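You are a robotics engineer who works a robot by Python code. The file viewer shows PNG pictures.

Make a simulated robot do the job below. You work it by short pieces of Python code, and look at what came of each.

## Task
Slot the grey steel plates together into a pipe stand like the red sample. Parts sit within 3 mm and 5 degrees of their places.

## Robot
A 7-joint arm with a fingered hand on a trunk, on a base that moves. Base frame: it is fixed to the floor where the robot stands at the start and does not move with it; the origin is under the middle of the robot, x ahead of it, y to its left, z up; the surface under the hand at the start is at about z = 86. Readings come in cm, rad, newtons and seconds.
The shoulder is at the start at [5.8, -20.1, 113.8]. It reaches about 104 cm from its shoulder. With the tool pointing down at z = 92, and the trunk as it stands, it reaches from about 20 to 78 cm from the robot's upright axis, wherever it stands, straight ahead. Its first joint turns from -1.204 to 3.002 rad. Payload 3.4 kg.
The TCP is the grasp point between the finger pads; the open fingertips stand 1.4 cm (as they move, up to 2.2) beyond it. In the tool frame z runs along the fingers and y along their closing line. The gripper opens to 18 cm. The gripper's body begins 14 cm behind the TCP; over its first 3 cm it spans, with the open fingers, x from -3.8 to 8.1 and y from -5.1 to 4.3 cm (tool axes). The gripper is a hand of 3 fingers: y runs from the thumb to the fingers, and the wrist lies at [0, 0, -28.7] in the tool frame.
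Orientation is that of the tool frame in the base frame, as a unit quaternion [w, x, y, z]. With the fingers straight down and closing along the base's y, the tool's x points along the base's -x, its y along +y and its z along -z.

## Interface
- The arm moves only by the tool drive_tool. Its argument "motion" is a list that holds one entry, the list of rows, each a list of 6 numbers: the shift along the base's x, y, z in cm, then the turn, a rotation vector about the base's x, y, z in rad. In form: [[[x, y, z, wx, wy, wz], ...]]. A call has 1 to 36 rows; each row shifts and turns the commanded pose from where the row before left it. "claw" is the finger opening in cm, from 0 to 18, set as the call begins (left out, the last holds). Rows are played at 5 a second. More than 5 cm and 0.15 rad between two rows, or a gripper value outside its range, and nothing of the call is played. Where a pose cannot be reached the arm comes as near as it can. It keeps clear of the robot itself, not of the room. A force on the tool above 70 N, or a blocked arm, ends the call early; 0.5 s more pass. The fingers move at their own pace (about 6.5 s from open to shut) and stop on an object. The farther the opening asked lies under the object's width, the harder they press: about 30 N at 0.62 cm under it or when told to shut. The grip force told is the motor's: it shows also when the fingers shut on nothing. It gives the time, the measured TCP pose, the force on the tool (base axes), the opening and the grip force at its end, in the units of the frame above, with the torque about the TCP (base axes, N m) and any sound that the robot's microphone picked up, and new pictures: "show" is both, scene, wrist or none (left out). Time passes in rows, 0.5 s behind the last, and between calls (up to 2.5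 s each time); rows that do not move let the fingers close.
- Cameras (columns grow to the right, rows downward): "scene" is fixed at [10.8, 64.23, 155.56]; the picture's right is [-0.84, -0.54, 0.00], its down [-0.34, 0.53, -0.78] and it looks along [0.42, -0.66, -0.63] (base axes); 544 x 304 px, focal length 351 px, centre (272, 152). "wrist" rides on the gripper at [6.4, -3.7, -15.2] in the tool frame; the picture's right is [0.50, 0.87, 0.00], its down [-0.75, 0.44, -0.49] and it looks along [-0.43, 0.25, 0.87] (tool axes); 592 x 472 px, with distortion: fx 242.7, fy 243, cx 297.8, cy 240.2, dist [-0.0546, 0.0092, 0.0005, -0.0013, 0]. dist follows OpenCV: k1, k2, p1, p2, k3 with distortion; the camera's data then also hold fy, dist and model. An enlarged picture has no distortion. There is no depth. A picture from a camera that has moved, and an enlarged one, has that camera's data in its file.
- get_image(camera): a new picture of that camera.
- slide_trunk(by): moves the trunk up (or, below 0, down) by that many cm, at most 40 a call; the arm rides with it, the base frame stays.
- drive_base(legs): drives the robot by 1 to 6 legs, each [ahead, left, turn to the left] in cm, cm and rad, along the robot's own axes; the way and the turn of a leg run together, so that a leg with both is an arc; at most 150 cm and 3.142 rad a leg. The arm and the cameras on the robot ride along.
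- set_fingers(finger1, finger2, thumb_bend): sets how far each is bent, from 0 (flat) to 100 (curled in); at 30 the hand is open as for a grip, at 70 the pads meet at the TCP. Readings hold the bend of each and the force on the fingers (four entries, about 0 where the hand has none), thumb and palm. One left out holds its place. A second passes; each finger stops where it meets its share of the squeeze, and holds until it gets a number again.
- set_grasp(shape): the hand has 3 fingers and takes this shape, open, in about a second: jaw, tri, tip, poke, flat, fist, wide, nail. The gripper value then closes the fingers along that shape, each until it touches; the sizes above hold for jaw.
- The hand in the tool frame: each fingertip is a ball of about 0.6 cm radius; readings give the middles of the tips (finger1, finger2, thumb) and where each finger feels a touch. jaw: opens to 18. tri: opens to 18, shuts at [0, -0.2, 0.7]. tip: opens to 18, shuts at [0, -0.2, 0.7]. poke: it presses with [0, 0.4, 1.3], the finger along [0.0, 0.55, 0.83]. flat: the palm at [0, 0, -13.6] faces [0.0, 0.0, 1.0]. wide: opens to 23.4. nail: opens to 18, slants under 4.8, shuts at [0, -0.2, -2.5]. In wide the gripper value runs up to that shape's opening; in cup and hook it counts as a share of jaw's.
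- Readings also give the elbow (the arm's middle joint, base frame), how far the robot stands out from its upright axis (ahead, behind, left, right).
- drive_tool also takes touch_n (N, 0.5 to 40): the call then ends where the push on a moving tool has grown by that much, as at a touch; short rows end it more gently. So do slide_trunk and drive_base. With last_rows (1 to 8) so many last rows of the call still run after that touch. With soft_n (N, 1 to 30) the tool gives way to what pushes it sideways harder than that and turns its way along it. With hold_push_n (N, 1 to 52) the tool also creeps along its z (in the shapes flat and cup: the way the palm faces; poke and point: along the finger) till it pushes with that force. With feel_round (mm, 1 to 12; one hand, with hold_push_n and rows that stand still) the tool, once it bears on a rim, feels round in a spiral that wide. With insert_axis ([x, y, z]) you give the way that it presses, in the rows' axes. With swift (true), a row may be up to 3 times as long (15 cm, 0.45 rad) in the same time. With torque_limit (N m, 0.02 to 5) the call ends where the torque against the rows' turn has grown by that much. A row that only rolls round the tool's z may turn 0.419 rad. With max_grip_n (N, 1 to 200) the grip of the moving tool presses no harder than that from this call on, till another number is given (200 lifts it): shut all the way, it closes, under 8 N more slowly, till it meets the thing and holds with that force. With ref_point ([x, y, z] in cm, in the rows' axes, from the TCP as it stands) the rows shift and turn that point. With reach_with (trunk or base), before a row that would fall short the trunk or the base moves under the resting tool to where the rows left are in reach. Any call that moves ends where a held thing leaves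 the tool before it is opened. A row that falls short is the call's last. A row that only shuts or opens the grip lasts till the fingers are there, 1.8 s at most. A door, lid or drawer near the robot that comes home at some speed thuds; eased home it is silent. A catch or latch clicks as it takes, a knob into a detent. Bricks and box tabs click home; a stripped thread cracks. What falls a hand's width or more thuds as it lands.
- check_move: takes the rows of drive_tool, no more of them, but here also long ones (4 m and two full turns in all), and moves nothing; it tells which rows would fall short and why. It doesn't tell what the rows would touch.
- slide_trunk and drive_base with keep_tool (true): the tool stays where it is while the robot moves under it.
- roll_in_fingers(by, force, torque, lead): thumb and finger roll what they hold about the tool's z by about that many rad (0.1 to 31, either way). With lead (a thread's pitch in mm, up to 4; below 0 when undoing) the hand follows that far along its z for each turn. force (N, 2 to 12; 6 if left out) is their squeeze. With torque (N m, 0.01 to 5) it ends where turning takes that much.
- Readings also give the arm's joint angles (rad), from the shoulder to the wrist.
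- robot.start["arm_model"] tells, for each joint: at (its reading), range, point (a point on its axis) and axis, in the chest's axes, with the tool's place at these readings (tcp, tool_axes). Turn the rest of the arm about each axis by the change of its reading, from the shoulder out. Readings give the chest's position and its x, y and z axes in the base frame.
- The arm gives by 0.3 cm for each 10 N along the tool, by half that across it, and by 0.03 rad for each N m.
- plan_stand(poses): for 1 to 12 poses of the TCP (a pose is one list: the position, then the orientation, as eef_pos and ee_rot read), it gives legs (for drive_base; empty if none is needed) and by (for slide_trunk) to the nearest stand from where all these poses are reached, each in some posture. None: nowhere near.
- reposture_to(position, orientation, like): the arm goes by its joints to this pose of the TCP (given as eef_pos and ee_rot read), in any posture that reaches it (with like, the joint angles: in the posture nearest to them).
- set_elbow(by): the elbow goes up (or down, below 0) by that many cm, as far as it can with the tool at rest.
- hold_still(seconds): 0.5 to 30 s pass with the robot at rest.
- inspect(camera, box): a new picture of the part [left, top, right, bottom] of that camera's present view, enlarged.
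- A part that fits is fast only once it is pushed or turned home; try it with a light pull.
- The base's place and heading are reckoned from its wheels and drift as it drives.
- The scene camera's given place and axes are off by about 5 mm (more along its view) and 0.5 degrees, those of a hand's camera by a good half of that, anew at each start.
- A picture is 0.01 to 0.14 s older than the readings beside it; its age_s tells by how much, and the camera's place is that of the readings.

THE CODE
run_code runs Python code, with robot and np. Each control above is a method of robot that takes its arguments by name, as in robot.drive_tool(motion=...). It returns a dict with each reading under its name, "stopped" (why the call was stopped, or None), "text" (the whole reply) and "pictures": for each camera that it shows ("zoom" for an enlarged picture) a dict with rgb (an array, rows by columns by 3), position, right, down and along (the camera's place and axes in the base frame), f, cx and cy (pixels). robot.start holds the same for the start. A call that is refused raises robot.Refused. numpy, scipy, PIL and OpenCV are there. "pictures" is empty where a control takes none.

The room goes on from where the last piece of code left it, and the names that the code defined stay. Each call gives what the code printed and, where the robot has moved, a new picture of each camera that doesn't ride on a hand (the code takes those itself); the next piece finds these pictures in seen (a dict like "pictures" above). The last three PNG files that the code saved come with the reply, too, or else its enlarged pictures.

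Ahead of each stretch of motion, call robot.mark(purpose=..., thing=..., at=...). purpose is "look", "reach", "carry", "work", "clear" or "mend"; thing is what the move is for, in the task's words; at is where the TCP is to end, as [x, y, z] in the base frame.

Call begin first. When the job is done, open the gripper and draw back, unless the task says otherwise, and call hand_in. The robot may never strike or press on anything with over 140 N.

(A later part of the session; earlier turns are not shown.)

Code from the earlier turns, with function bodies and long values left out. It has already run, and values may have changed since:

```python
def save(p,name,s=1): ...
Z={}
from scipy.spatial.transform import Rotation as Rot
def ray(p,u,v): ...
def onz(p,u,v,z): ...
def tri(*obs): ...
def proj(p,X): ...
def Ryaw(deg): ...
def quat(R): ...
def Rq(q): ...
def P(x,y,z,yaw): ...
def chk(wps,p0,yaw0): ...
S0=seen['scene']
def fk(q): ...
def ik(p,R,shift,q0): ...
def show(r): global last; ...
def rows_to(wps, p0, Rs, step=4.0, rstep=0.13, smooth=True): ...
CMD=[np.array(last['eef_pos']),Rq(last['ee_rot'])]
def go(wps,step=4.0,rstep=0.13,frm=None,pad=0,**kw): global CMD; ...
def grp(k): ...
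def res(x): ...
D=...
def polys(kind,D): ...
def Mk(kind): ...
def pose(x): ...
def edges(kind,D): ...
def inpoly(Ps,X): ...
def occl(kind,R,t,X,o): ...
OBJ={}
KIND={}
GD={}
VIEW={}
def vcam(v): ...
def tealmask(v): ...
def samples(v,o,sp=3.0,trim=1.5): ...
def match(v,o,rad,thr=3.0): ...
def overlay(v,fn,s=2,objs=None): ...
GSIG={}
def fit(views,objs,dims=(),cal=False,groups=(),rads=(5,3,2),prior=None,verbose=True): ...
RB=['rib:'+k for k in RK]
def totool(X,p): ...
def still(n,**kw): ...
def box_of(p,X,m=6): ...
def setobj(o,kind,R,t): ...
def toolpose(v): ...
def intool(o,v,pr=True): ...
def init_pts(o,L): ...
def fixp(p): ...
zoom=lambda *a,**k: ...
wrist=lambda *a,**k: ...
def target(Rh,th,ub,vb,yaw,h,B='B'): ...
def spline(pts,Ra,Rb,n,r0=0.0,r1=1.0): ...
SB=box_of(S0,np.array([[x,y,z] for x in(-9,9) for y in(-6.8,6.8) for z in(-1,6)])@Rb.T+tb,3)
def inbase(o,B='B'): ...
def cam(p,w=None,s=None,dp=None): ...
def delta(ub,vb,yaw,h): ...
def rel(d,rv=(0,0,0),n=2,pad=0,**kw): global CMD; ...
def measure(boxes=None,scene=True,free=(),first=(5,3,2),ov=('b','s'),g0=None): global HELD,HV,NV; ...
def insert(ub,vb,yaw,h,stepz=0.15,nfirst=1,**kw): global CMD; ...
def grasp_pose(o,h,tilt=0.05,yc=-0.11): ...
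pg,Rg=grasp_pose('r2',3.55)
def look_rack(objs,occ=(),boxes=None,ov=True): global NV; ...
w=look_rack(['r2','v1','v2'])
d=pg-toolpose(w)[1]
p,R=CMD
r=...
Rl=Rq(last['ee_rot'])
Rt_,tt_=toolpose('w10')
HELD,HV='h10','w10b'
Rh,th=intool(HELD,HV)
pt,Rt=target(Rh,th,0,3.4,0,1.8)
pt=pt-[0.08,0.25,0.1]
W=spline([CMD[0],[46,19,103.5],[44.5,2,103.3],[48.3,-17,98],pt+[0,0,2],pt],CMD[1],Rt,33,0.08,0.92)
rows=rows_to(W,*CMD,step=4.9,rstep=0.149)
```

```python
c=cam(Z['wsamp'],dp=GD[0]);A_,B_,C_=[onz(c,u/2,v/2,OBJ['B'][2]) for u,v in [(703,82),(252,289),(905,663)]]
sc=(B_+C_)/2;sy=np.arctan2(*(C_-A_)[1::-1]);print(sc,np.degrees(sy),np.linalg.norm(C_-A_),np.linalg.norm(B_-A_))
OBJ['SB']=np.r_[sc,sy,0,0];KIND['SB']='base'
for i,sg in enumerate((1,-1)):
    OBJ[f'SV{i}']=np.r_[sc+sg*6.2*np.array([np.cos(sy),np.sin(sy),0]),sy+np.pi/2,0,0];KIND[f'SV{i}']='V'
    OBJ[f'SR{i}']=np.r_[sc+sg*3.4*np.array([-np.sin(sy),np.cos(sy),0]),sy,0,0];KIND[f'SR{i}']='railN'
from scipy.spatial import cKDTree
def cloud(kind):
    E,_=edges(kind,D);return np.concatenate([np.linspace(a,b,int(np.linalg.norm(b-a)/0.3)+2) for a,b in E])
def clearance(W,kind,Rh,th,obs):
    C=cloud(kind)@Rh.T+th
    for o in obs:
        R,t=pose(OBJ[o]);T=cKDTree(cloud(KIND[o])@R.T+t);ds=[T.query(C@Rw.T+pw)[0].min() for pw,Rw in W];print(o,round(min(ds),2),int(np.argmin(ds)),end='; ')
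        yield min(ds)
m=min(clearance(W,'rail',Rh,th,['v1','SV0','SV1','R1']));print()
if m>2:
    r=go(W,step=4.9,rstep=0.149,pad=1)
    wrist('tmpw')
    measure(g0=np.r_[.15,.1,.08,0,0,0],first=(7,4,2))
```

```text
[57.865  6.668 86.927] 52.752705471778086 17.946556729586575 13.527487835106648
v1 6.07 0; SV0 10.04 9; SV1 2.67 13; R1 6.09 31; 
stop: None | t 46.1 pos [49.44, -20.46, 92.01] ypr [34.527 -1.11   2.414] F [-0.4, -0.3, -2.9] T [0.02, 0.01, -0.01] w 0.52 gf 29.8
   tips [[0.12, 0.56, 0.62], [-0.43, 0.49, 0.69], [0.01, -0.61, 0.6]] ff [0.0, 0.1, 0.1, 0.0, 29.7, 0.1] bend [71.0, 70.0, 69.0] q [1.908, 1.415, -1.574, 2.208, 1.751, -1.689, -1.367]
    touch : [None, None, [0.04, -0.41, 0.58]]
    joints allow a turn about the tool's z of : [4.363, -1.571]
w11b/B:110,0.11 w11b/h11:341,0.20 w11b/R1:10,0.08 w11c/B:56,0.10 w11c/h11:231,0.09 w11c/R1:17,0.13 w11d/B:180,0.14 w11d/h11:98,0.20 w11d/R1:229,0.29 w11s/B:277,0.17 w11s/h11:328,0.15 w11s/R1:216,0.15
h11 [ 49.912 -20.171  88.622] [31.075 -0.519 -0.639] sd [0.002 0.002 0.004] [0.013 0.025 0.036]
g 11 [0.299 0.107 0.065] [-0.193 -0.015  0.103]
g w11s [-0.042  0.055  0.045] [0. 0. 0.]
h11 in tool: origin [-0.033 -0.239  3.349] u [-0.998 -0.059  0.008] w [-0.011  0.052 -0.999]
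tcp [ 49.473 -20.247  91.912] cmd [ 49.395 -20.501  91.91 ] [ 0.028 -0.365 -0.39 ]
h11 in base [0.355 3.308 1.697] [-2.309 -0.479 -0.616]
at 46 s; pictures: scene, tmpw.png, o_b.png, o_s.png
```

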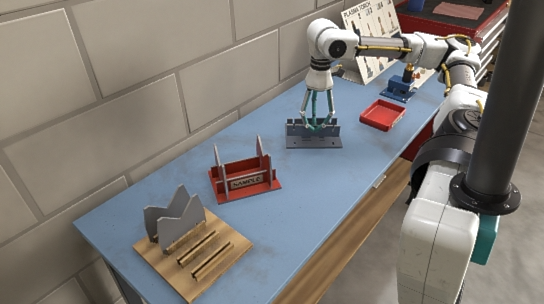

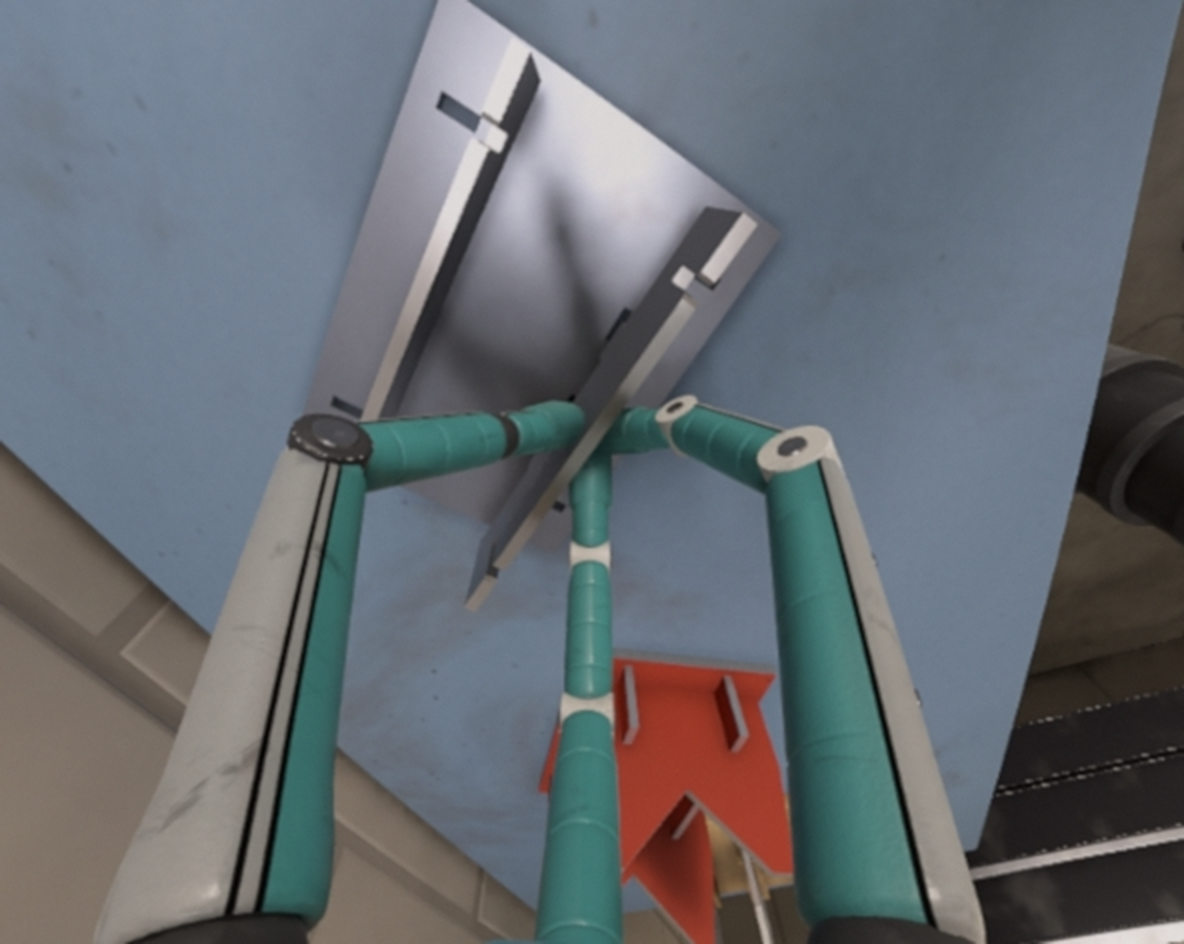

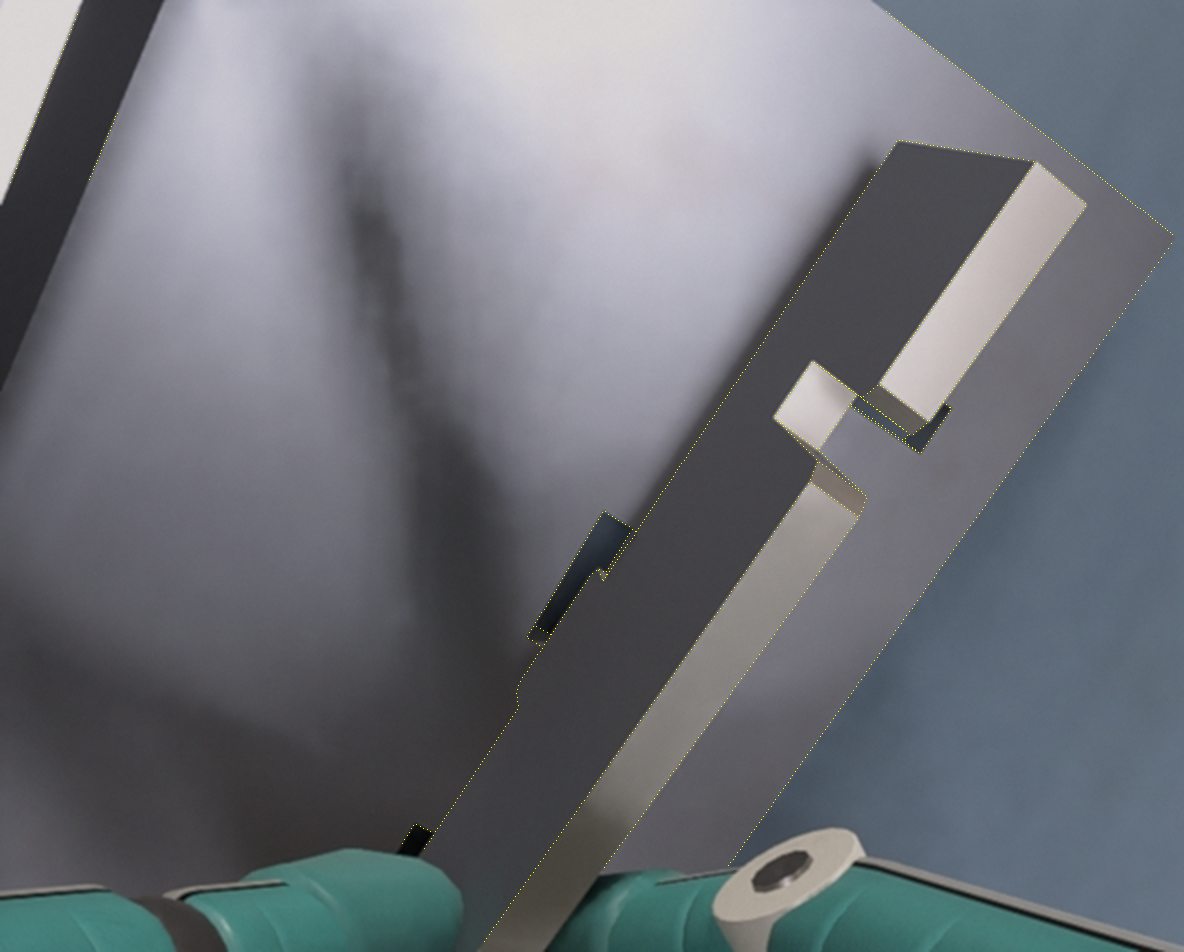

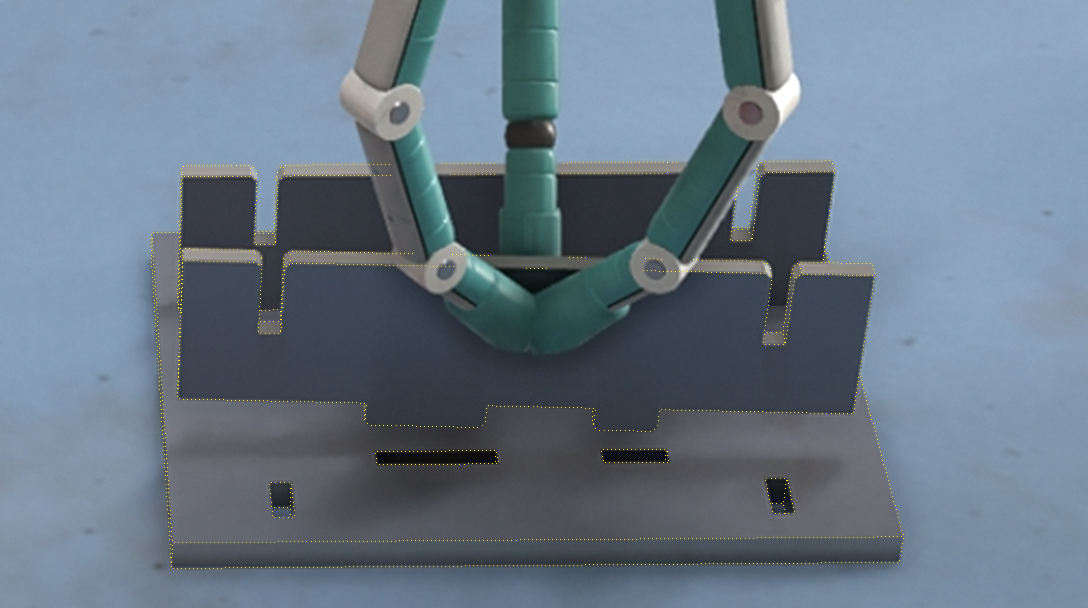

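```python
d,rv=delta(0,3.4,0,0.9);print(d,np.degrees(rv))
rel(d,rv,n=4)
measure(free=['R1'])
```

```text
[-0.304 -0.138 -0.795] [0.264 0.734 2.312]
stop: None | t 47.3 pos [49.08, -20.51, 91.25] ypr [37.101 -0.769  3.371] F [-0.7, 0.1, -1.8] T [0.0, 0.0, 0.01] w 0.52 gf 30.2
   tips [[0.12, 0.56, 0.62], [-0.39, 0.5, 0.56], [0.01, -0.61, 0.6]] ff [0.0, 0.1, 0.0, 0.0, 29.6, 0.0] bend [71.0, 70.0, 69.0] q [1.894, 1.421, -1.578, 2.204, 1.752, -1.682, -1.422]
    touch : [None, None, [-0.04, -0.39, 0.55]]
    joints allow a turn about the tool's z of : [4.363, -1.571]
w12b/B:141,0.11 w12b/h12:315,0.23 w12b/R1:4,0.14 w12c/B:49,0.08 w12c/h12:269,0.08 w12c/R1:14,0.05 w12d/B:199,0.10 w12d/h12:86,0.35 w12d/R1:227,0.27 w12s/B:243,0.16 w12s/h12:322,0.17 w12s/R1:213,0.17
h12 [ 49.522 -20.25   87.847] [33.72  -0.194  0.254] sd [0.003 0.003 0.004] [0.013 0.026 0.055]
R1 [ 53.317 -25.931  86.934] [-146.565    0.064    0.097] sd [0.003 0.004 0.007] [0.027 0.043 0.082]
g 12 [ 0.224  0.189 -0.029] [-0.068 -0.037 -0.02 ]
g w12s [-0.052  0.077  0.065] [0. 0. 0.]
h12 in tool: origin [-0.035 -0.239  3.357] u [-0.998 -0.06   0.007] w [-0.01   0.052 -0.999]
R1 in base [ 0.027 -3.375  0.005] [-179.949    0.025    0.073]
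tcp [ 49.203 -20.449  91.241] cmd [ 49.091 -20.639  91.114] [ 0.228 -0.284  0.113]
h12 in base [-0.015  3.456  0.922] [ 0.336 -0.154  0.278]
at 47 s; pictures: scene, o_b.png, o_s.png
```

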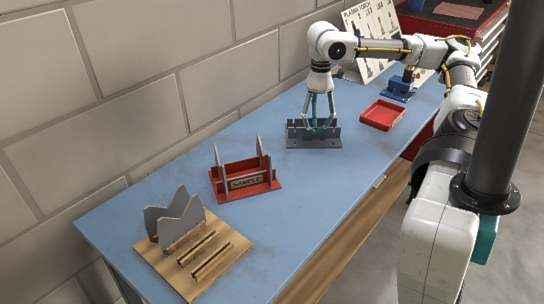

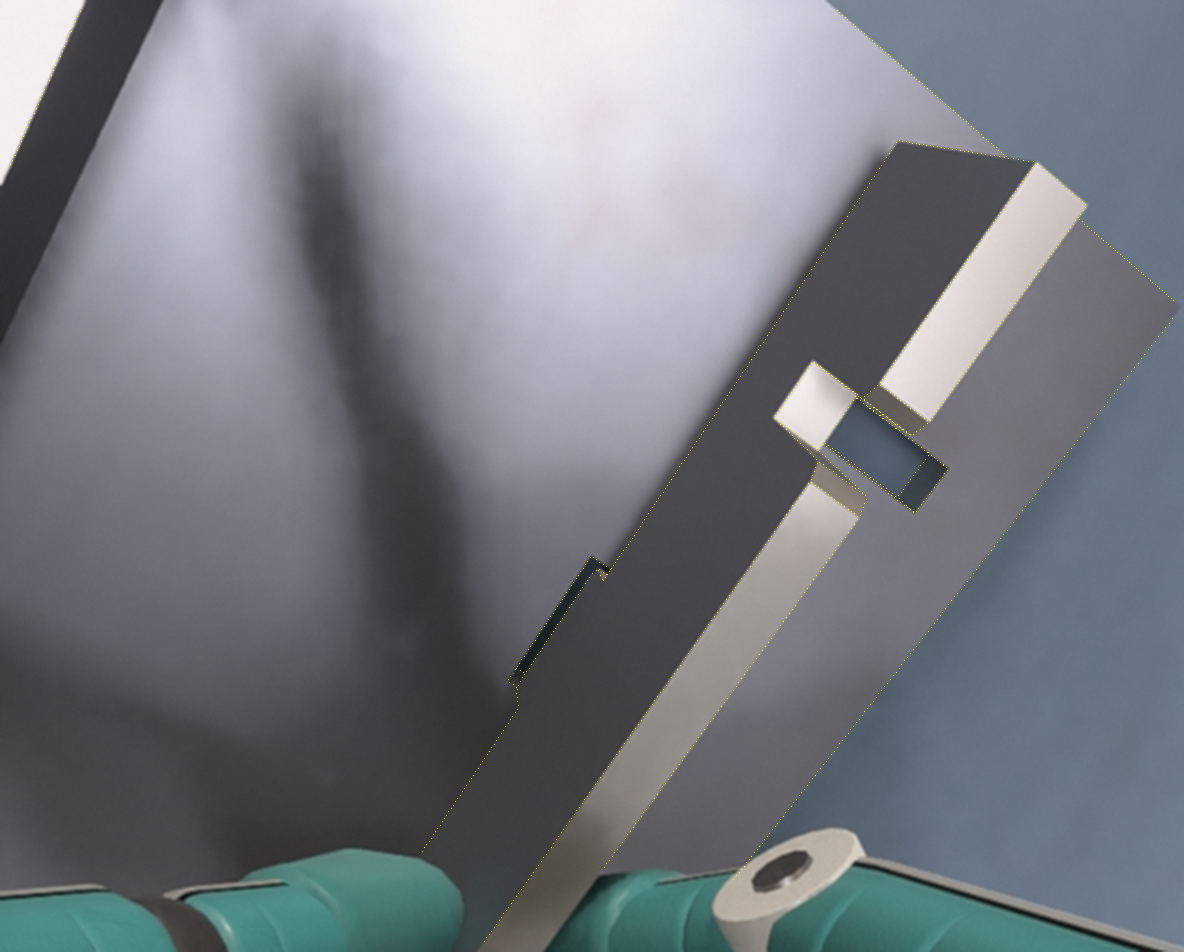

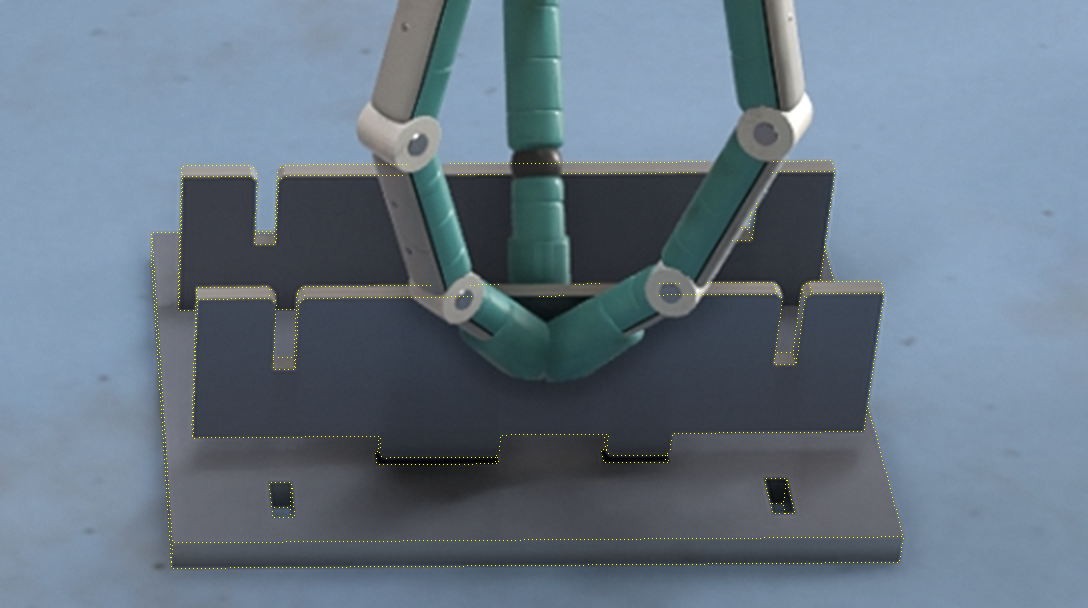

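```python
insert(0,3.4,0,-0.1,stepz=0.11,touch_n=5)
measure()
```

```text
[ 0.043 -0.02  -1.022] [-0.317 -0.025 -0.336]
stop: None | t 49.6 pos [49.05, -20.66, 90.23] ypr [36.606 -0.392  3.009] F [-0.5, 0.4, -2.1] T [0.0, -0.01, 0.0] w 0.53 gf 29.8
   tips [[0.12, 0.56, 0.62], [-0.39, 0.49, 0.59], [0.01, -0.61, 0.6]] ff [0.0, 0.0, 0.0, 0.0, 29.5, 0.1] bend [71.0, 70.0, 69.0] q [1.874, 1.417, -1.587, 2.206, 1.731, -1.67, -1.414]
    touch : [None, None, [-0.01, -0.36, 0.55]]
    joints allow a turn about the tool's z of : [4.363, -1.571]
w13b/B:126,0.21 w13b/h13:266,0.21 w13b/R1:3,0.08 w13c/B:69,0.22 w13c/h13:243,0.09 w13c/R1:10,0.08 w13d/B:199,0.15 w13d/h13:80,0.25 w13d/R1:228,0.26 w13s/B:219,0.13 w13s/h13:263,0.15 w13s/R1:218,0.19
h13 [ 49.56  -20.333  86.932] [33.391 -0.09   0.288] sd [0.002 0.003 0.004] [0.013 0.027 0.047]
g 13 [0.241 0.068 0.207] [-0.011  0.061  0.027]
g w13s [-0.051  0.079  0.066] [0. 0. 0.]
h13 in tool: origin [-0.051 -0.219  3.345] u [-0.998 -0.059  0.002] w [-0.005  0.047 -0.999]
tcp [ 49.234 -20.407  90.076] cmd [ 49.134 -20.659  90.092] [ 0.007 -0.17   0.041]
h13 in base [-0.029  3.367  0.006] [ 0.007 -0.05   0.312]
at 50 s; pictures: scene, o_b.png, o_s.png
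```

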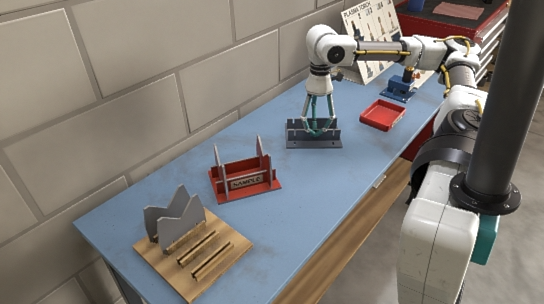

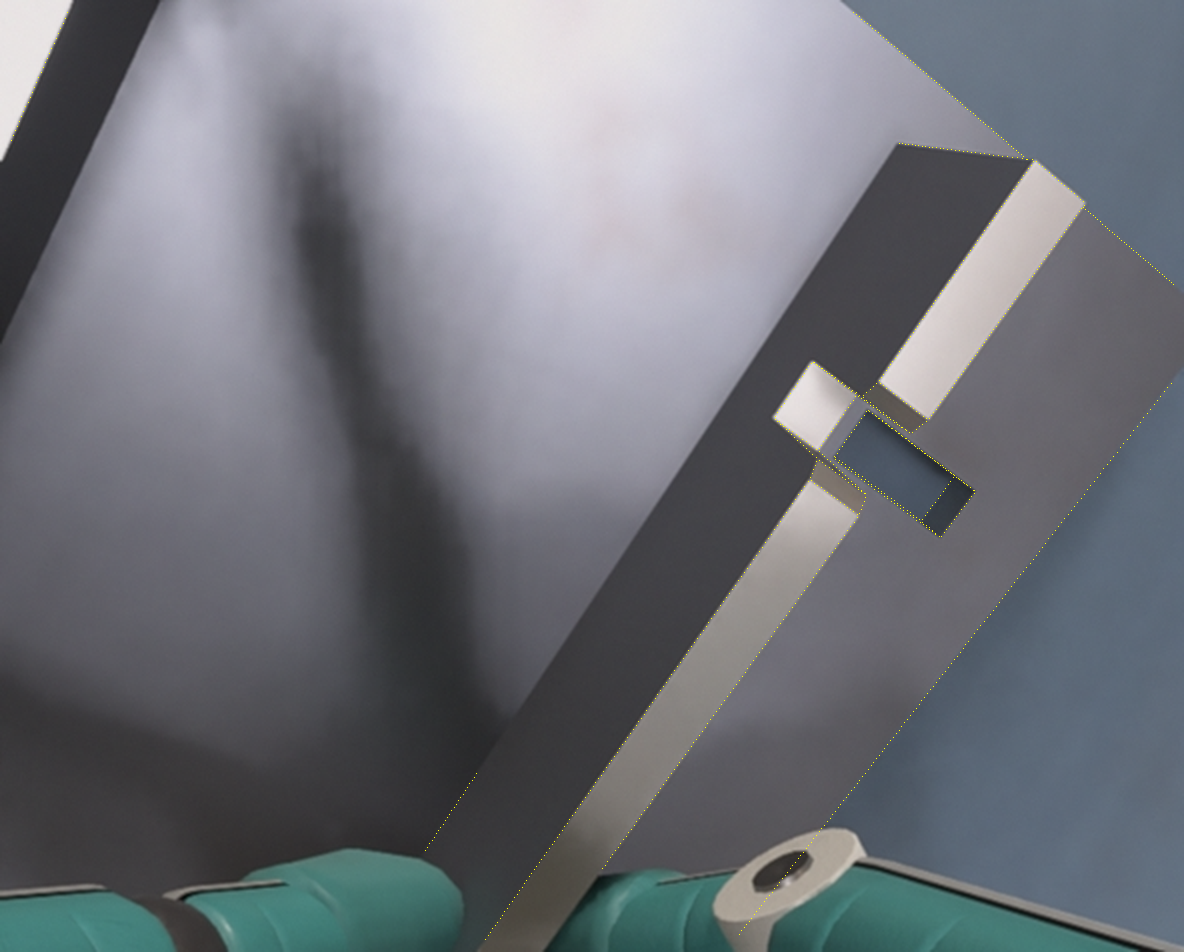

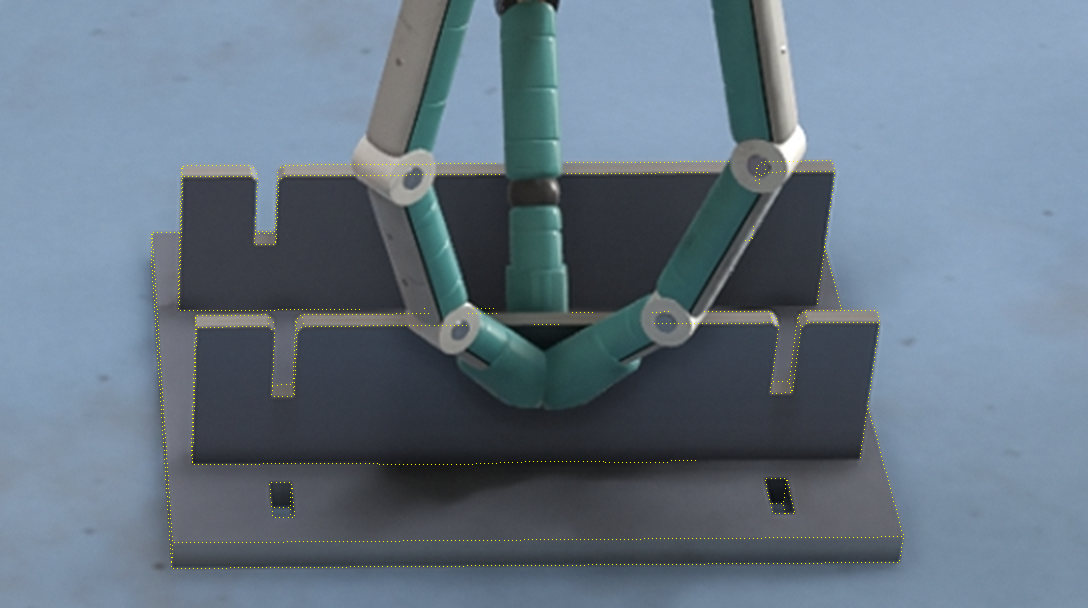

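```python
setobj('R2','rail',*pose(OBJ[HELD]));PLACED=['R1','R2']
pg,Rg=grasp_pose('v1',5.85)
p0=CMD[0];yt=CMD[1][:,1]*[1,1,0]
W=spline([p0,p0+[0,0,1.5]+0.3*yt,p0+[0,0,4]+0.3*yt,[48,-12,100],[47,4,103],[52.5,25,103],pg+[-0.5,-0.5,7],pg+[0,0,3.5]],CMD[1],Rg,32,0.1,0.8)
rows=rows_to(W,*CMD,step=4.9,rstep=0.149);ck=robot.check_move(motion=[rows])['text'];print(len(rows),ck)
if ck.startswith('every'):
    robot.mark(purpose='clear',thing='second grey rail plate',at=[float(v) for v in CMD[0]+[0,0,4]])
    still(1,claw=2.6)
    robot.mark(purpose='reach',thing='first grey V plate in the rack',at=[float(v) for v in pg])
    r=go(W,step=4.9,rstep=0.149)
    w=look_rack(['v1','v2'])
    zoom('tmp','scene',SB)
```

```text
Traceback (most recent call last):
  File "code34", line 6, in <module>
    rows=rows_to(W,*CMD,step=4.9,rstep=0.149);ck=robot.check_move(motion=[rows])['text'];print(len(rows),ck)
                                                 ~~~~~~~~~~~~~~~~^^^^^^^^^^^^^^^
Refused: the rows must be a list of 1 to 36 entries
at 50 s; pictures: none, as the robot has not moved
```

```python
W=spline([p0,p0+[0,0,1.5]+0.3*yt,p0+[0,0,4]+0.3*yt,[48,-12,100],[47,4,103],[52.5,25,103],pg+[-0.5,-0.5,7],pg+[0,0,3.5]],CMD[1],Rg,34,0.06,0.9)
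rows=rows_to(W,*CMD,step=4.9,rstep=0.149);print(len(rows));ck=robot.check_move(motion=[rows])['text'];print(ck)
if ck.startswith('every'):
    robot.mark(purpose='clear',thing='second grey rail plate',at=[float(v) for v in CMD[0]+[0,0,4]])
    still(1,claw=2.6)
    robot.mark(purpose='reach',thing='first grey V plate in the rack',at=[float(v) for v in pg])
    r=go(W,step=4.9,rstep=0.149)
    w=look_rack(['v1','v2'])
    zoom('tmp','scene',SB)
```

```text
34
every row is in reach
fingertips at the last pose, as now bent (base frame): [[57.1, 31.5, 97.0], [57.1, 30.9, 97.0], [56.0, 31.4, 96.9]]
stop: None | t 51.0 pos [49.02, -20.55, 90.1] ypr [36.712 -0.503  2.972] F [0.3, -0.2, -0.8] T [0.02, 0.02, -0.01] w 2.48 gf 0.1
   tips [[1.71, 0.97, 0.77], [-1.66, 0.87, 0.69], [-0.08, -1.83, 0.73]] ff [0.1, 0.0, 0.0, 0.0, 0.1, 0.0] bend [64.0, 64.0, 64.0] q [1.873, 1.417, -1.587, 2.206, 1.73, -1.669, -1.414]
    mean force : [-0.01, -0.04, -0.08]
    joints allow a turn about the tool's z of : [4.363, -1.571]
stop: None | t 58.3 pos [56.64, 31.37, 97.6] ypr [-98.122  -0.377   2.708] F [-0.1, -0.4, 0.5] T [0.01, -0.01, 0.0] w 2.47 gf 0.1
   tips [[1.71, 0.97, 0.77], [-1.66, 0.87, 0.69], [-0.08, -1.83, 0.73]] ff [0.0, 0.0, 0.0, 0.0, 0.0, 0.0] bend [64.0, 64.0, 64.0] q [2.189, 0.098, -1.77, 1.709, 1.993, -1.389, 1.662]
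    joints allow a turn about the tool's z of : [1.92, -4.712]
w14b/v1:256,0.12 w14b/v2:140,0.11 w14c/v1:180,0.10 w14c/v2:199,0.09
g 14 [-0.132  0.108 -0.053] [ 0.08  -0.029  0.073]
true tcp [56.486 31.508 97.584] cmd [56.667 31.255 97.414]
at 58 s; pictures: scene, w14.png, o_b.png, tmp.png
```

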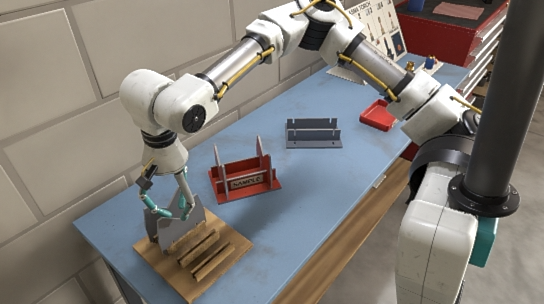

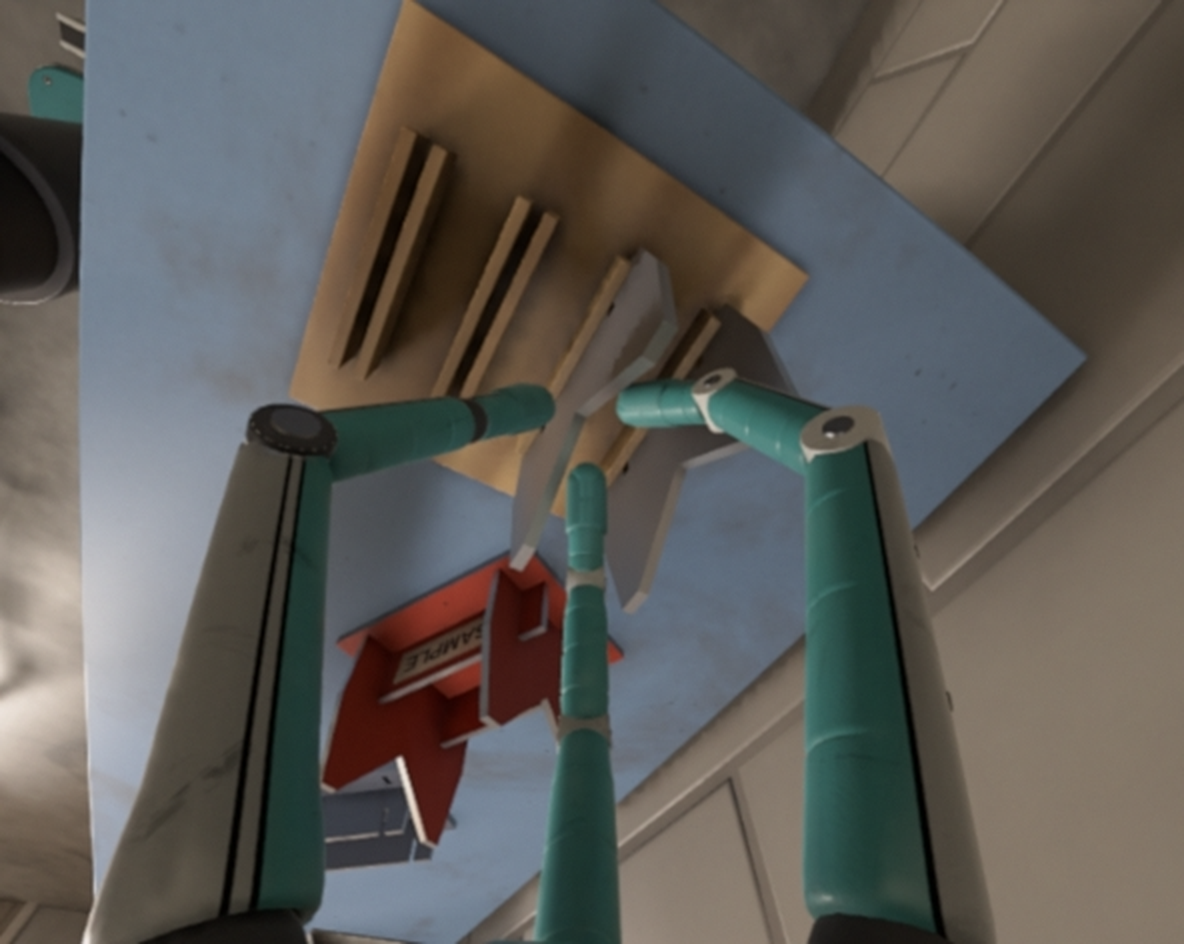

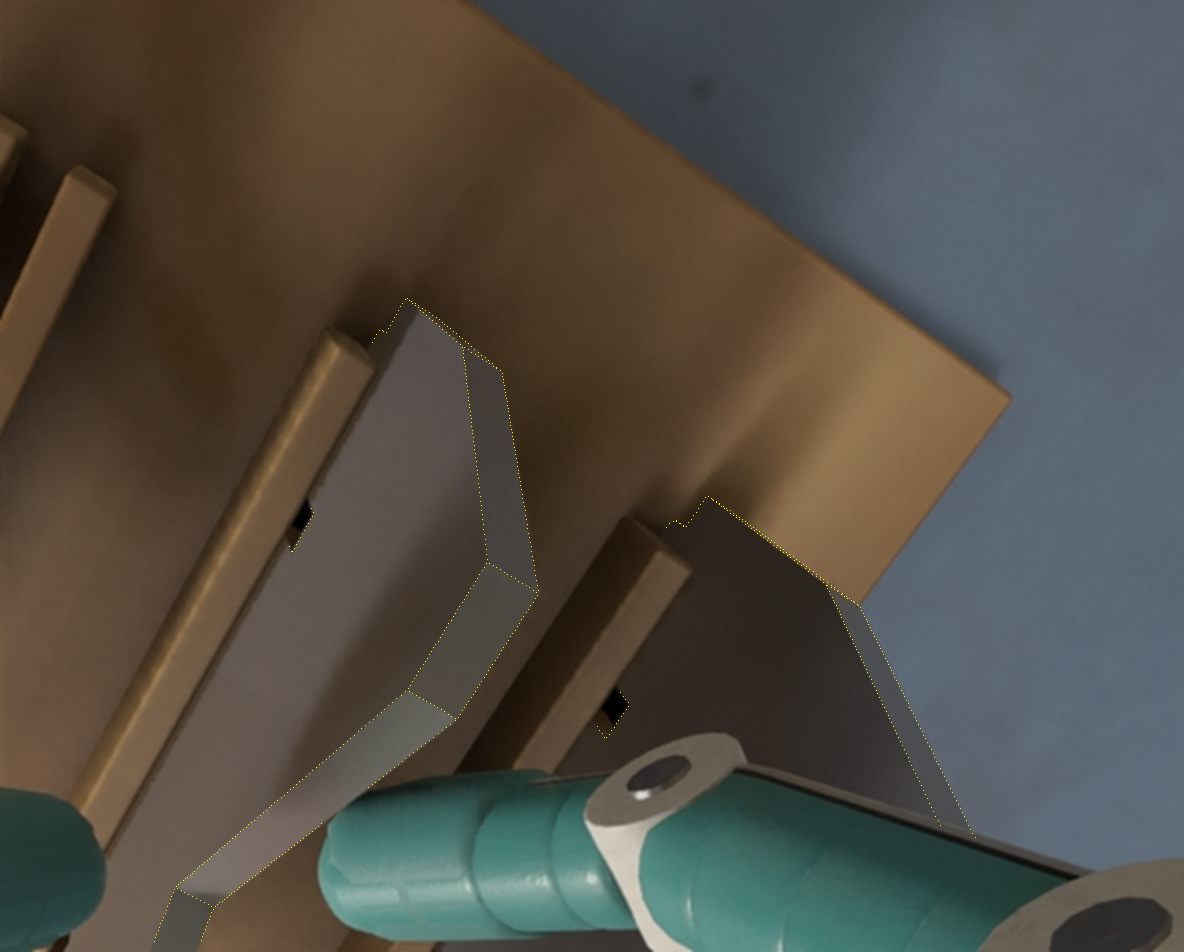

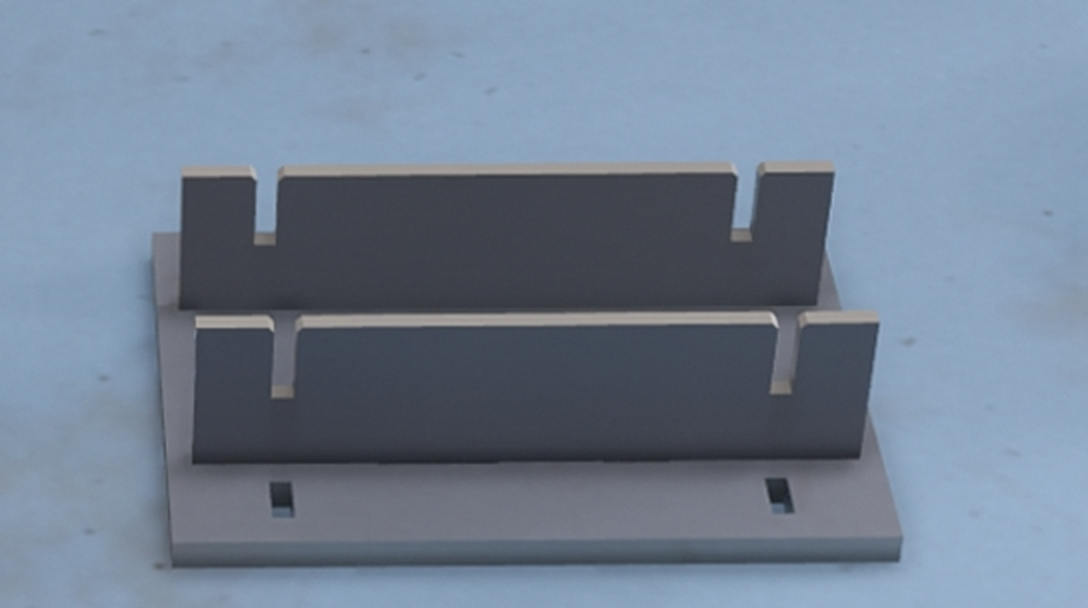

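```python
def descend(pg,w):
    global CMD
    d=pg-toolpose(w)[1];print(d);n=7
    rows=[[float(d[0]),float(d[1]),float(d[2]/n),0,0,0]]+[[0,0,float(d[2]/n),0,0,0]]*(n-1)
    r=robot.drive_tool(motion=[rows],touch_n=4);show(r);CMD=[CMD[0]+d,CMD[1]];return r
r=descend(pg,w)
if r['stopped'] is None:
    r=still(1,claw=0)
wrist('tmpw');zoom('tmp','scene',[125,155,235,270])
```

```text
[ 0.181 -0.253 -3.67 ]
stop: None | t 60.4 pos [56.75, 31.09, 94.07] ypr [-98.036  -0.378   2.706] F [0.4, 0.6, 0.9] T [0.03, -0.02, -0.02] w 2.47 gf 0.0
   tips [[1.71, 0.97, 0.77], [-1.66, 0.87, 0.69], [-0.08, -1.83, 0.73]] ff [0.1, 0.0, 0.0, 0.0, 0.0, 0.1] bend [64.0, 64.0, 64.0] q [2.15, 0.099, -1.817, 1.74, 1.944, -1.332, 1.679]
    joints allow a turn about the tool's z of : [1.92, -4.712]
stop: None | t 61.7 pos [56.8, 31.11, 93.85] ypr [-98.036  -0.378   2.706] F [0.1, -0.2, -0.1] T [-0.01, 0.05, 0.01] w 0.41 gf 30.1
   tips [[0.25, 0.3, 0.68], [-0.18, 0.3, 0.6], [0.04, -0.76, 0.64]] ff [0.1, 0.0, 0.1, 0.0, 28.0, 0.1] bend [71.0, 71.0, 68.0] q [2.15, 0.099, -1.819, 1.74, 1.943, -1.332, 1.681]
    mean force : [-0.17, 0.05, 0.23]
    touch : [None, None, [-0.04, -0.41, 0.59]]
    joints allow a turn about the tool's z of : [1.92, -4.712]
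at 62 s; pictures: scene, tmpw.png, tmp.png
```

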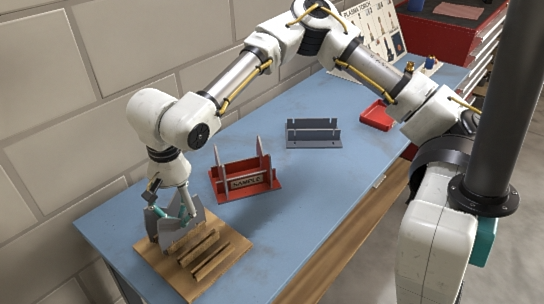

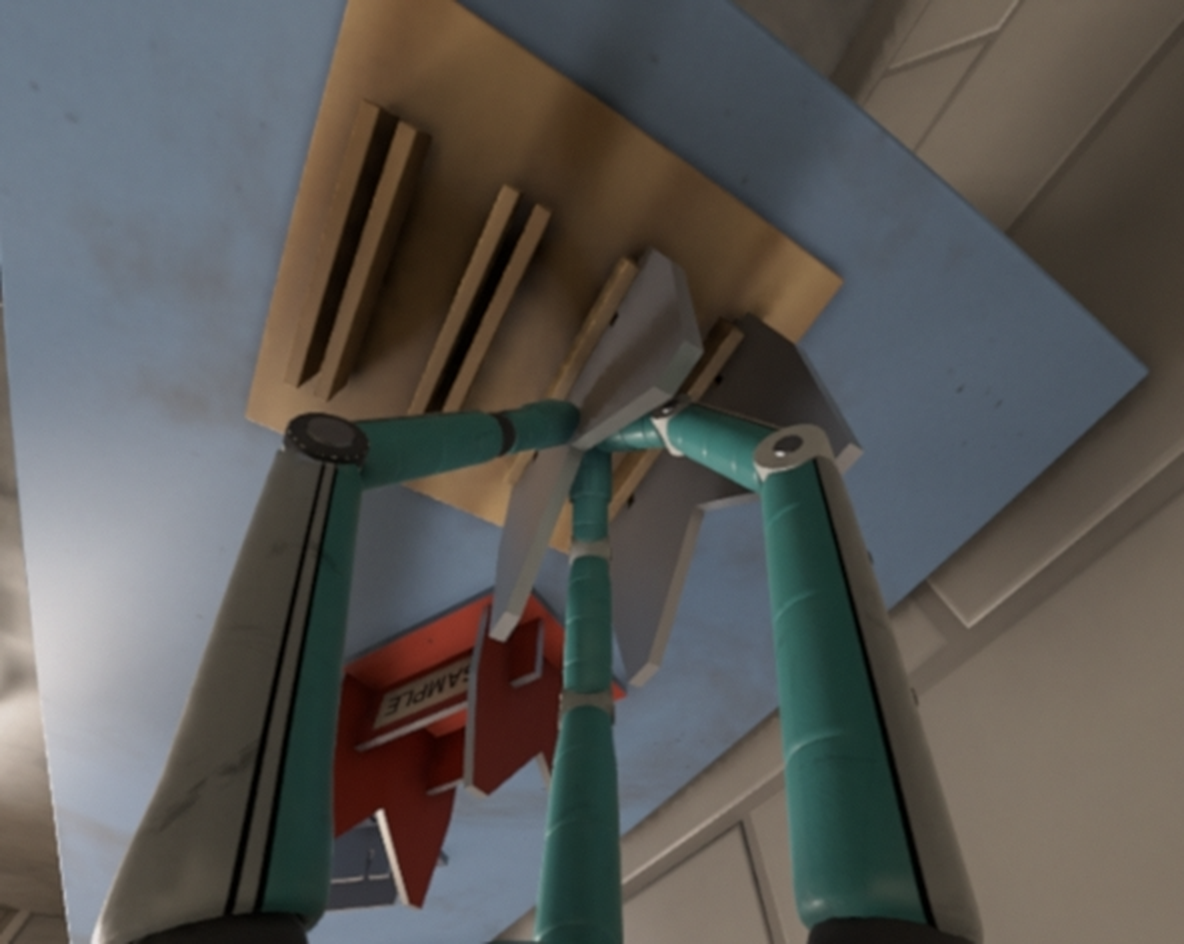

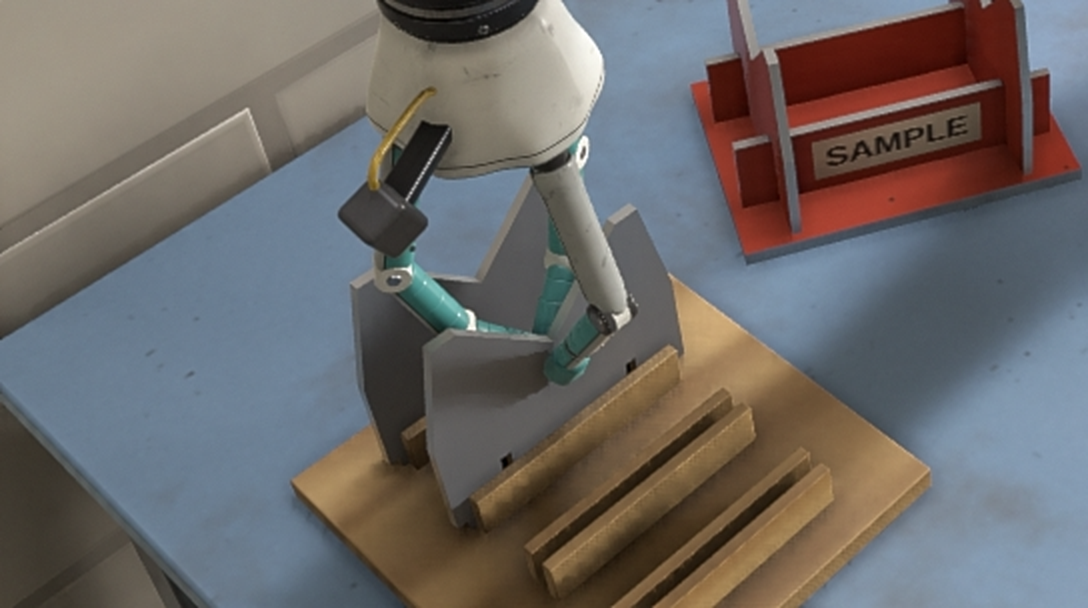

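```python
robot.mark(purpose='carry',thing='first grey V plate',at=[46.3,-26.5,92.7])
p,R=CMD
r=go([(p+[0,0,.6],R),(p+[0,0,1.6],R),(p+[0,0,3],R),(p+[-.2,0,5],R),(p+[-.9,0,6.8],R),(p+[-1.8,-.4,8],R),(p+[-2.5,-.8,8.5],R)],step=2.5)
wrist('w15',0)
Rl=Rq(last['ee_rot']);zoom('s15','scene',box_of(S0,np.array([[x,0,z] for x in(-6.5,6.5) for z in(-5,6.6)])@Rl.T+last['eef_pos']))
zoom('w15b','wrist',[250,115,370,230]);zoom('w15c','wrist',[215,205,345,325]);
```

```text
stop: None | t 63.7 pos [54.29, 30.4, 102.67] ypr [-98.036  -0.378   2.706] F [0.0, -0.1, -3.3] T [0.0, 0.0, 0.01] w 0.45 gf 29.8
   tips [[0.37, 0.31, 0.75], [-0.34, 0.33, 0.62], [0.04, -0.76, 0.64]] ff [0.1, 0.1, 0.0, 0.0, 30.2, 0.0] bend [71.0, 71.0, 68.0] q [2.267, 0.14, -1.71, 1.751, 2.068, -1.445, 1.677]
    touch : [None, None, [-0.03, -0.47, 0.6]]
    joints allow a turn about the tool's z of : [1.745, -4.712]
at 64 s; pictures: scene, s15.png, w15b.png, w15c.png
```

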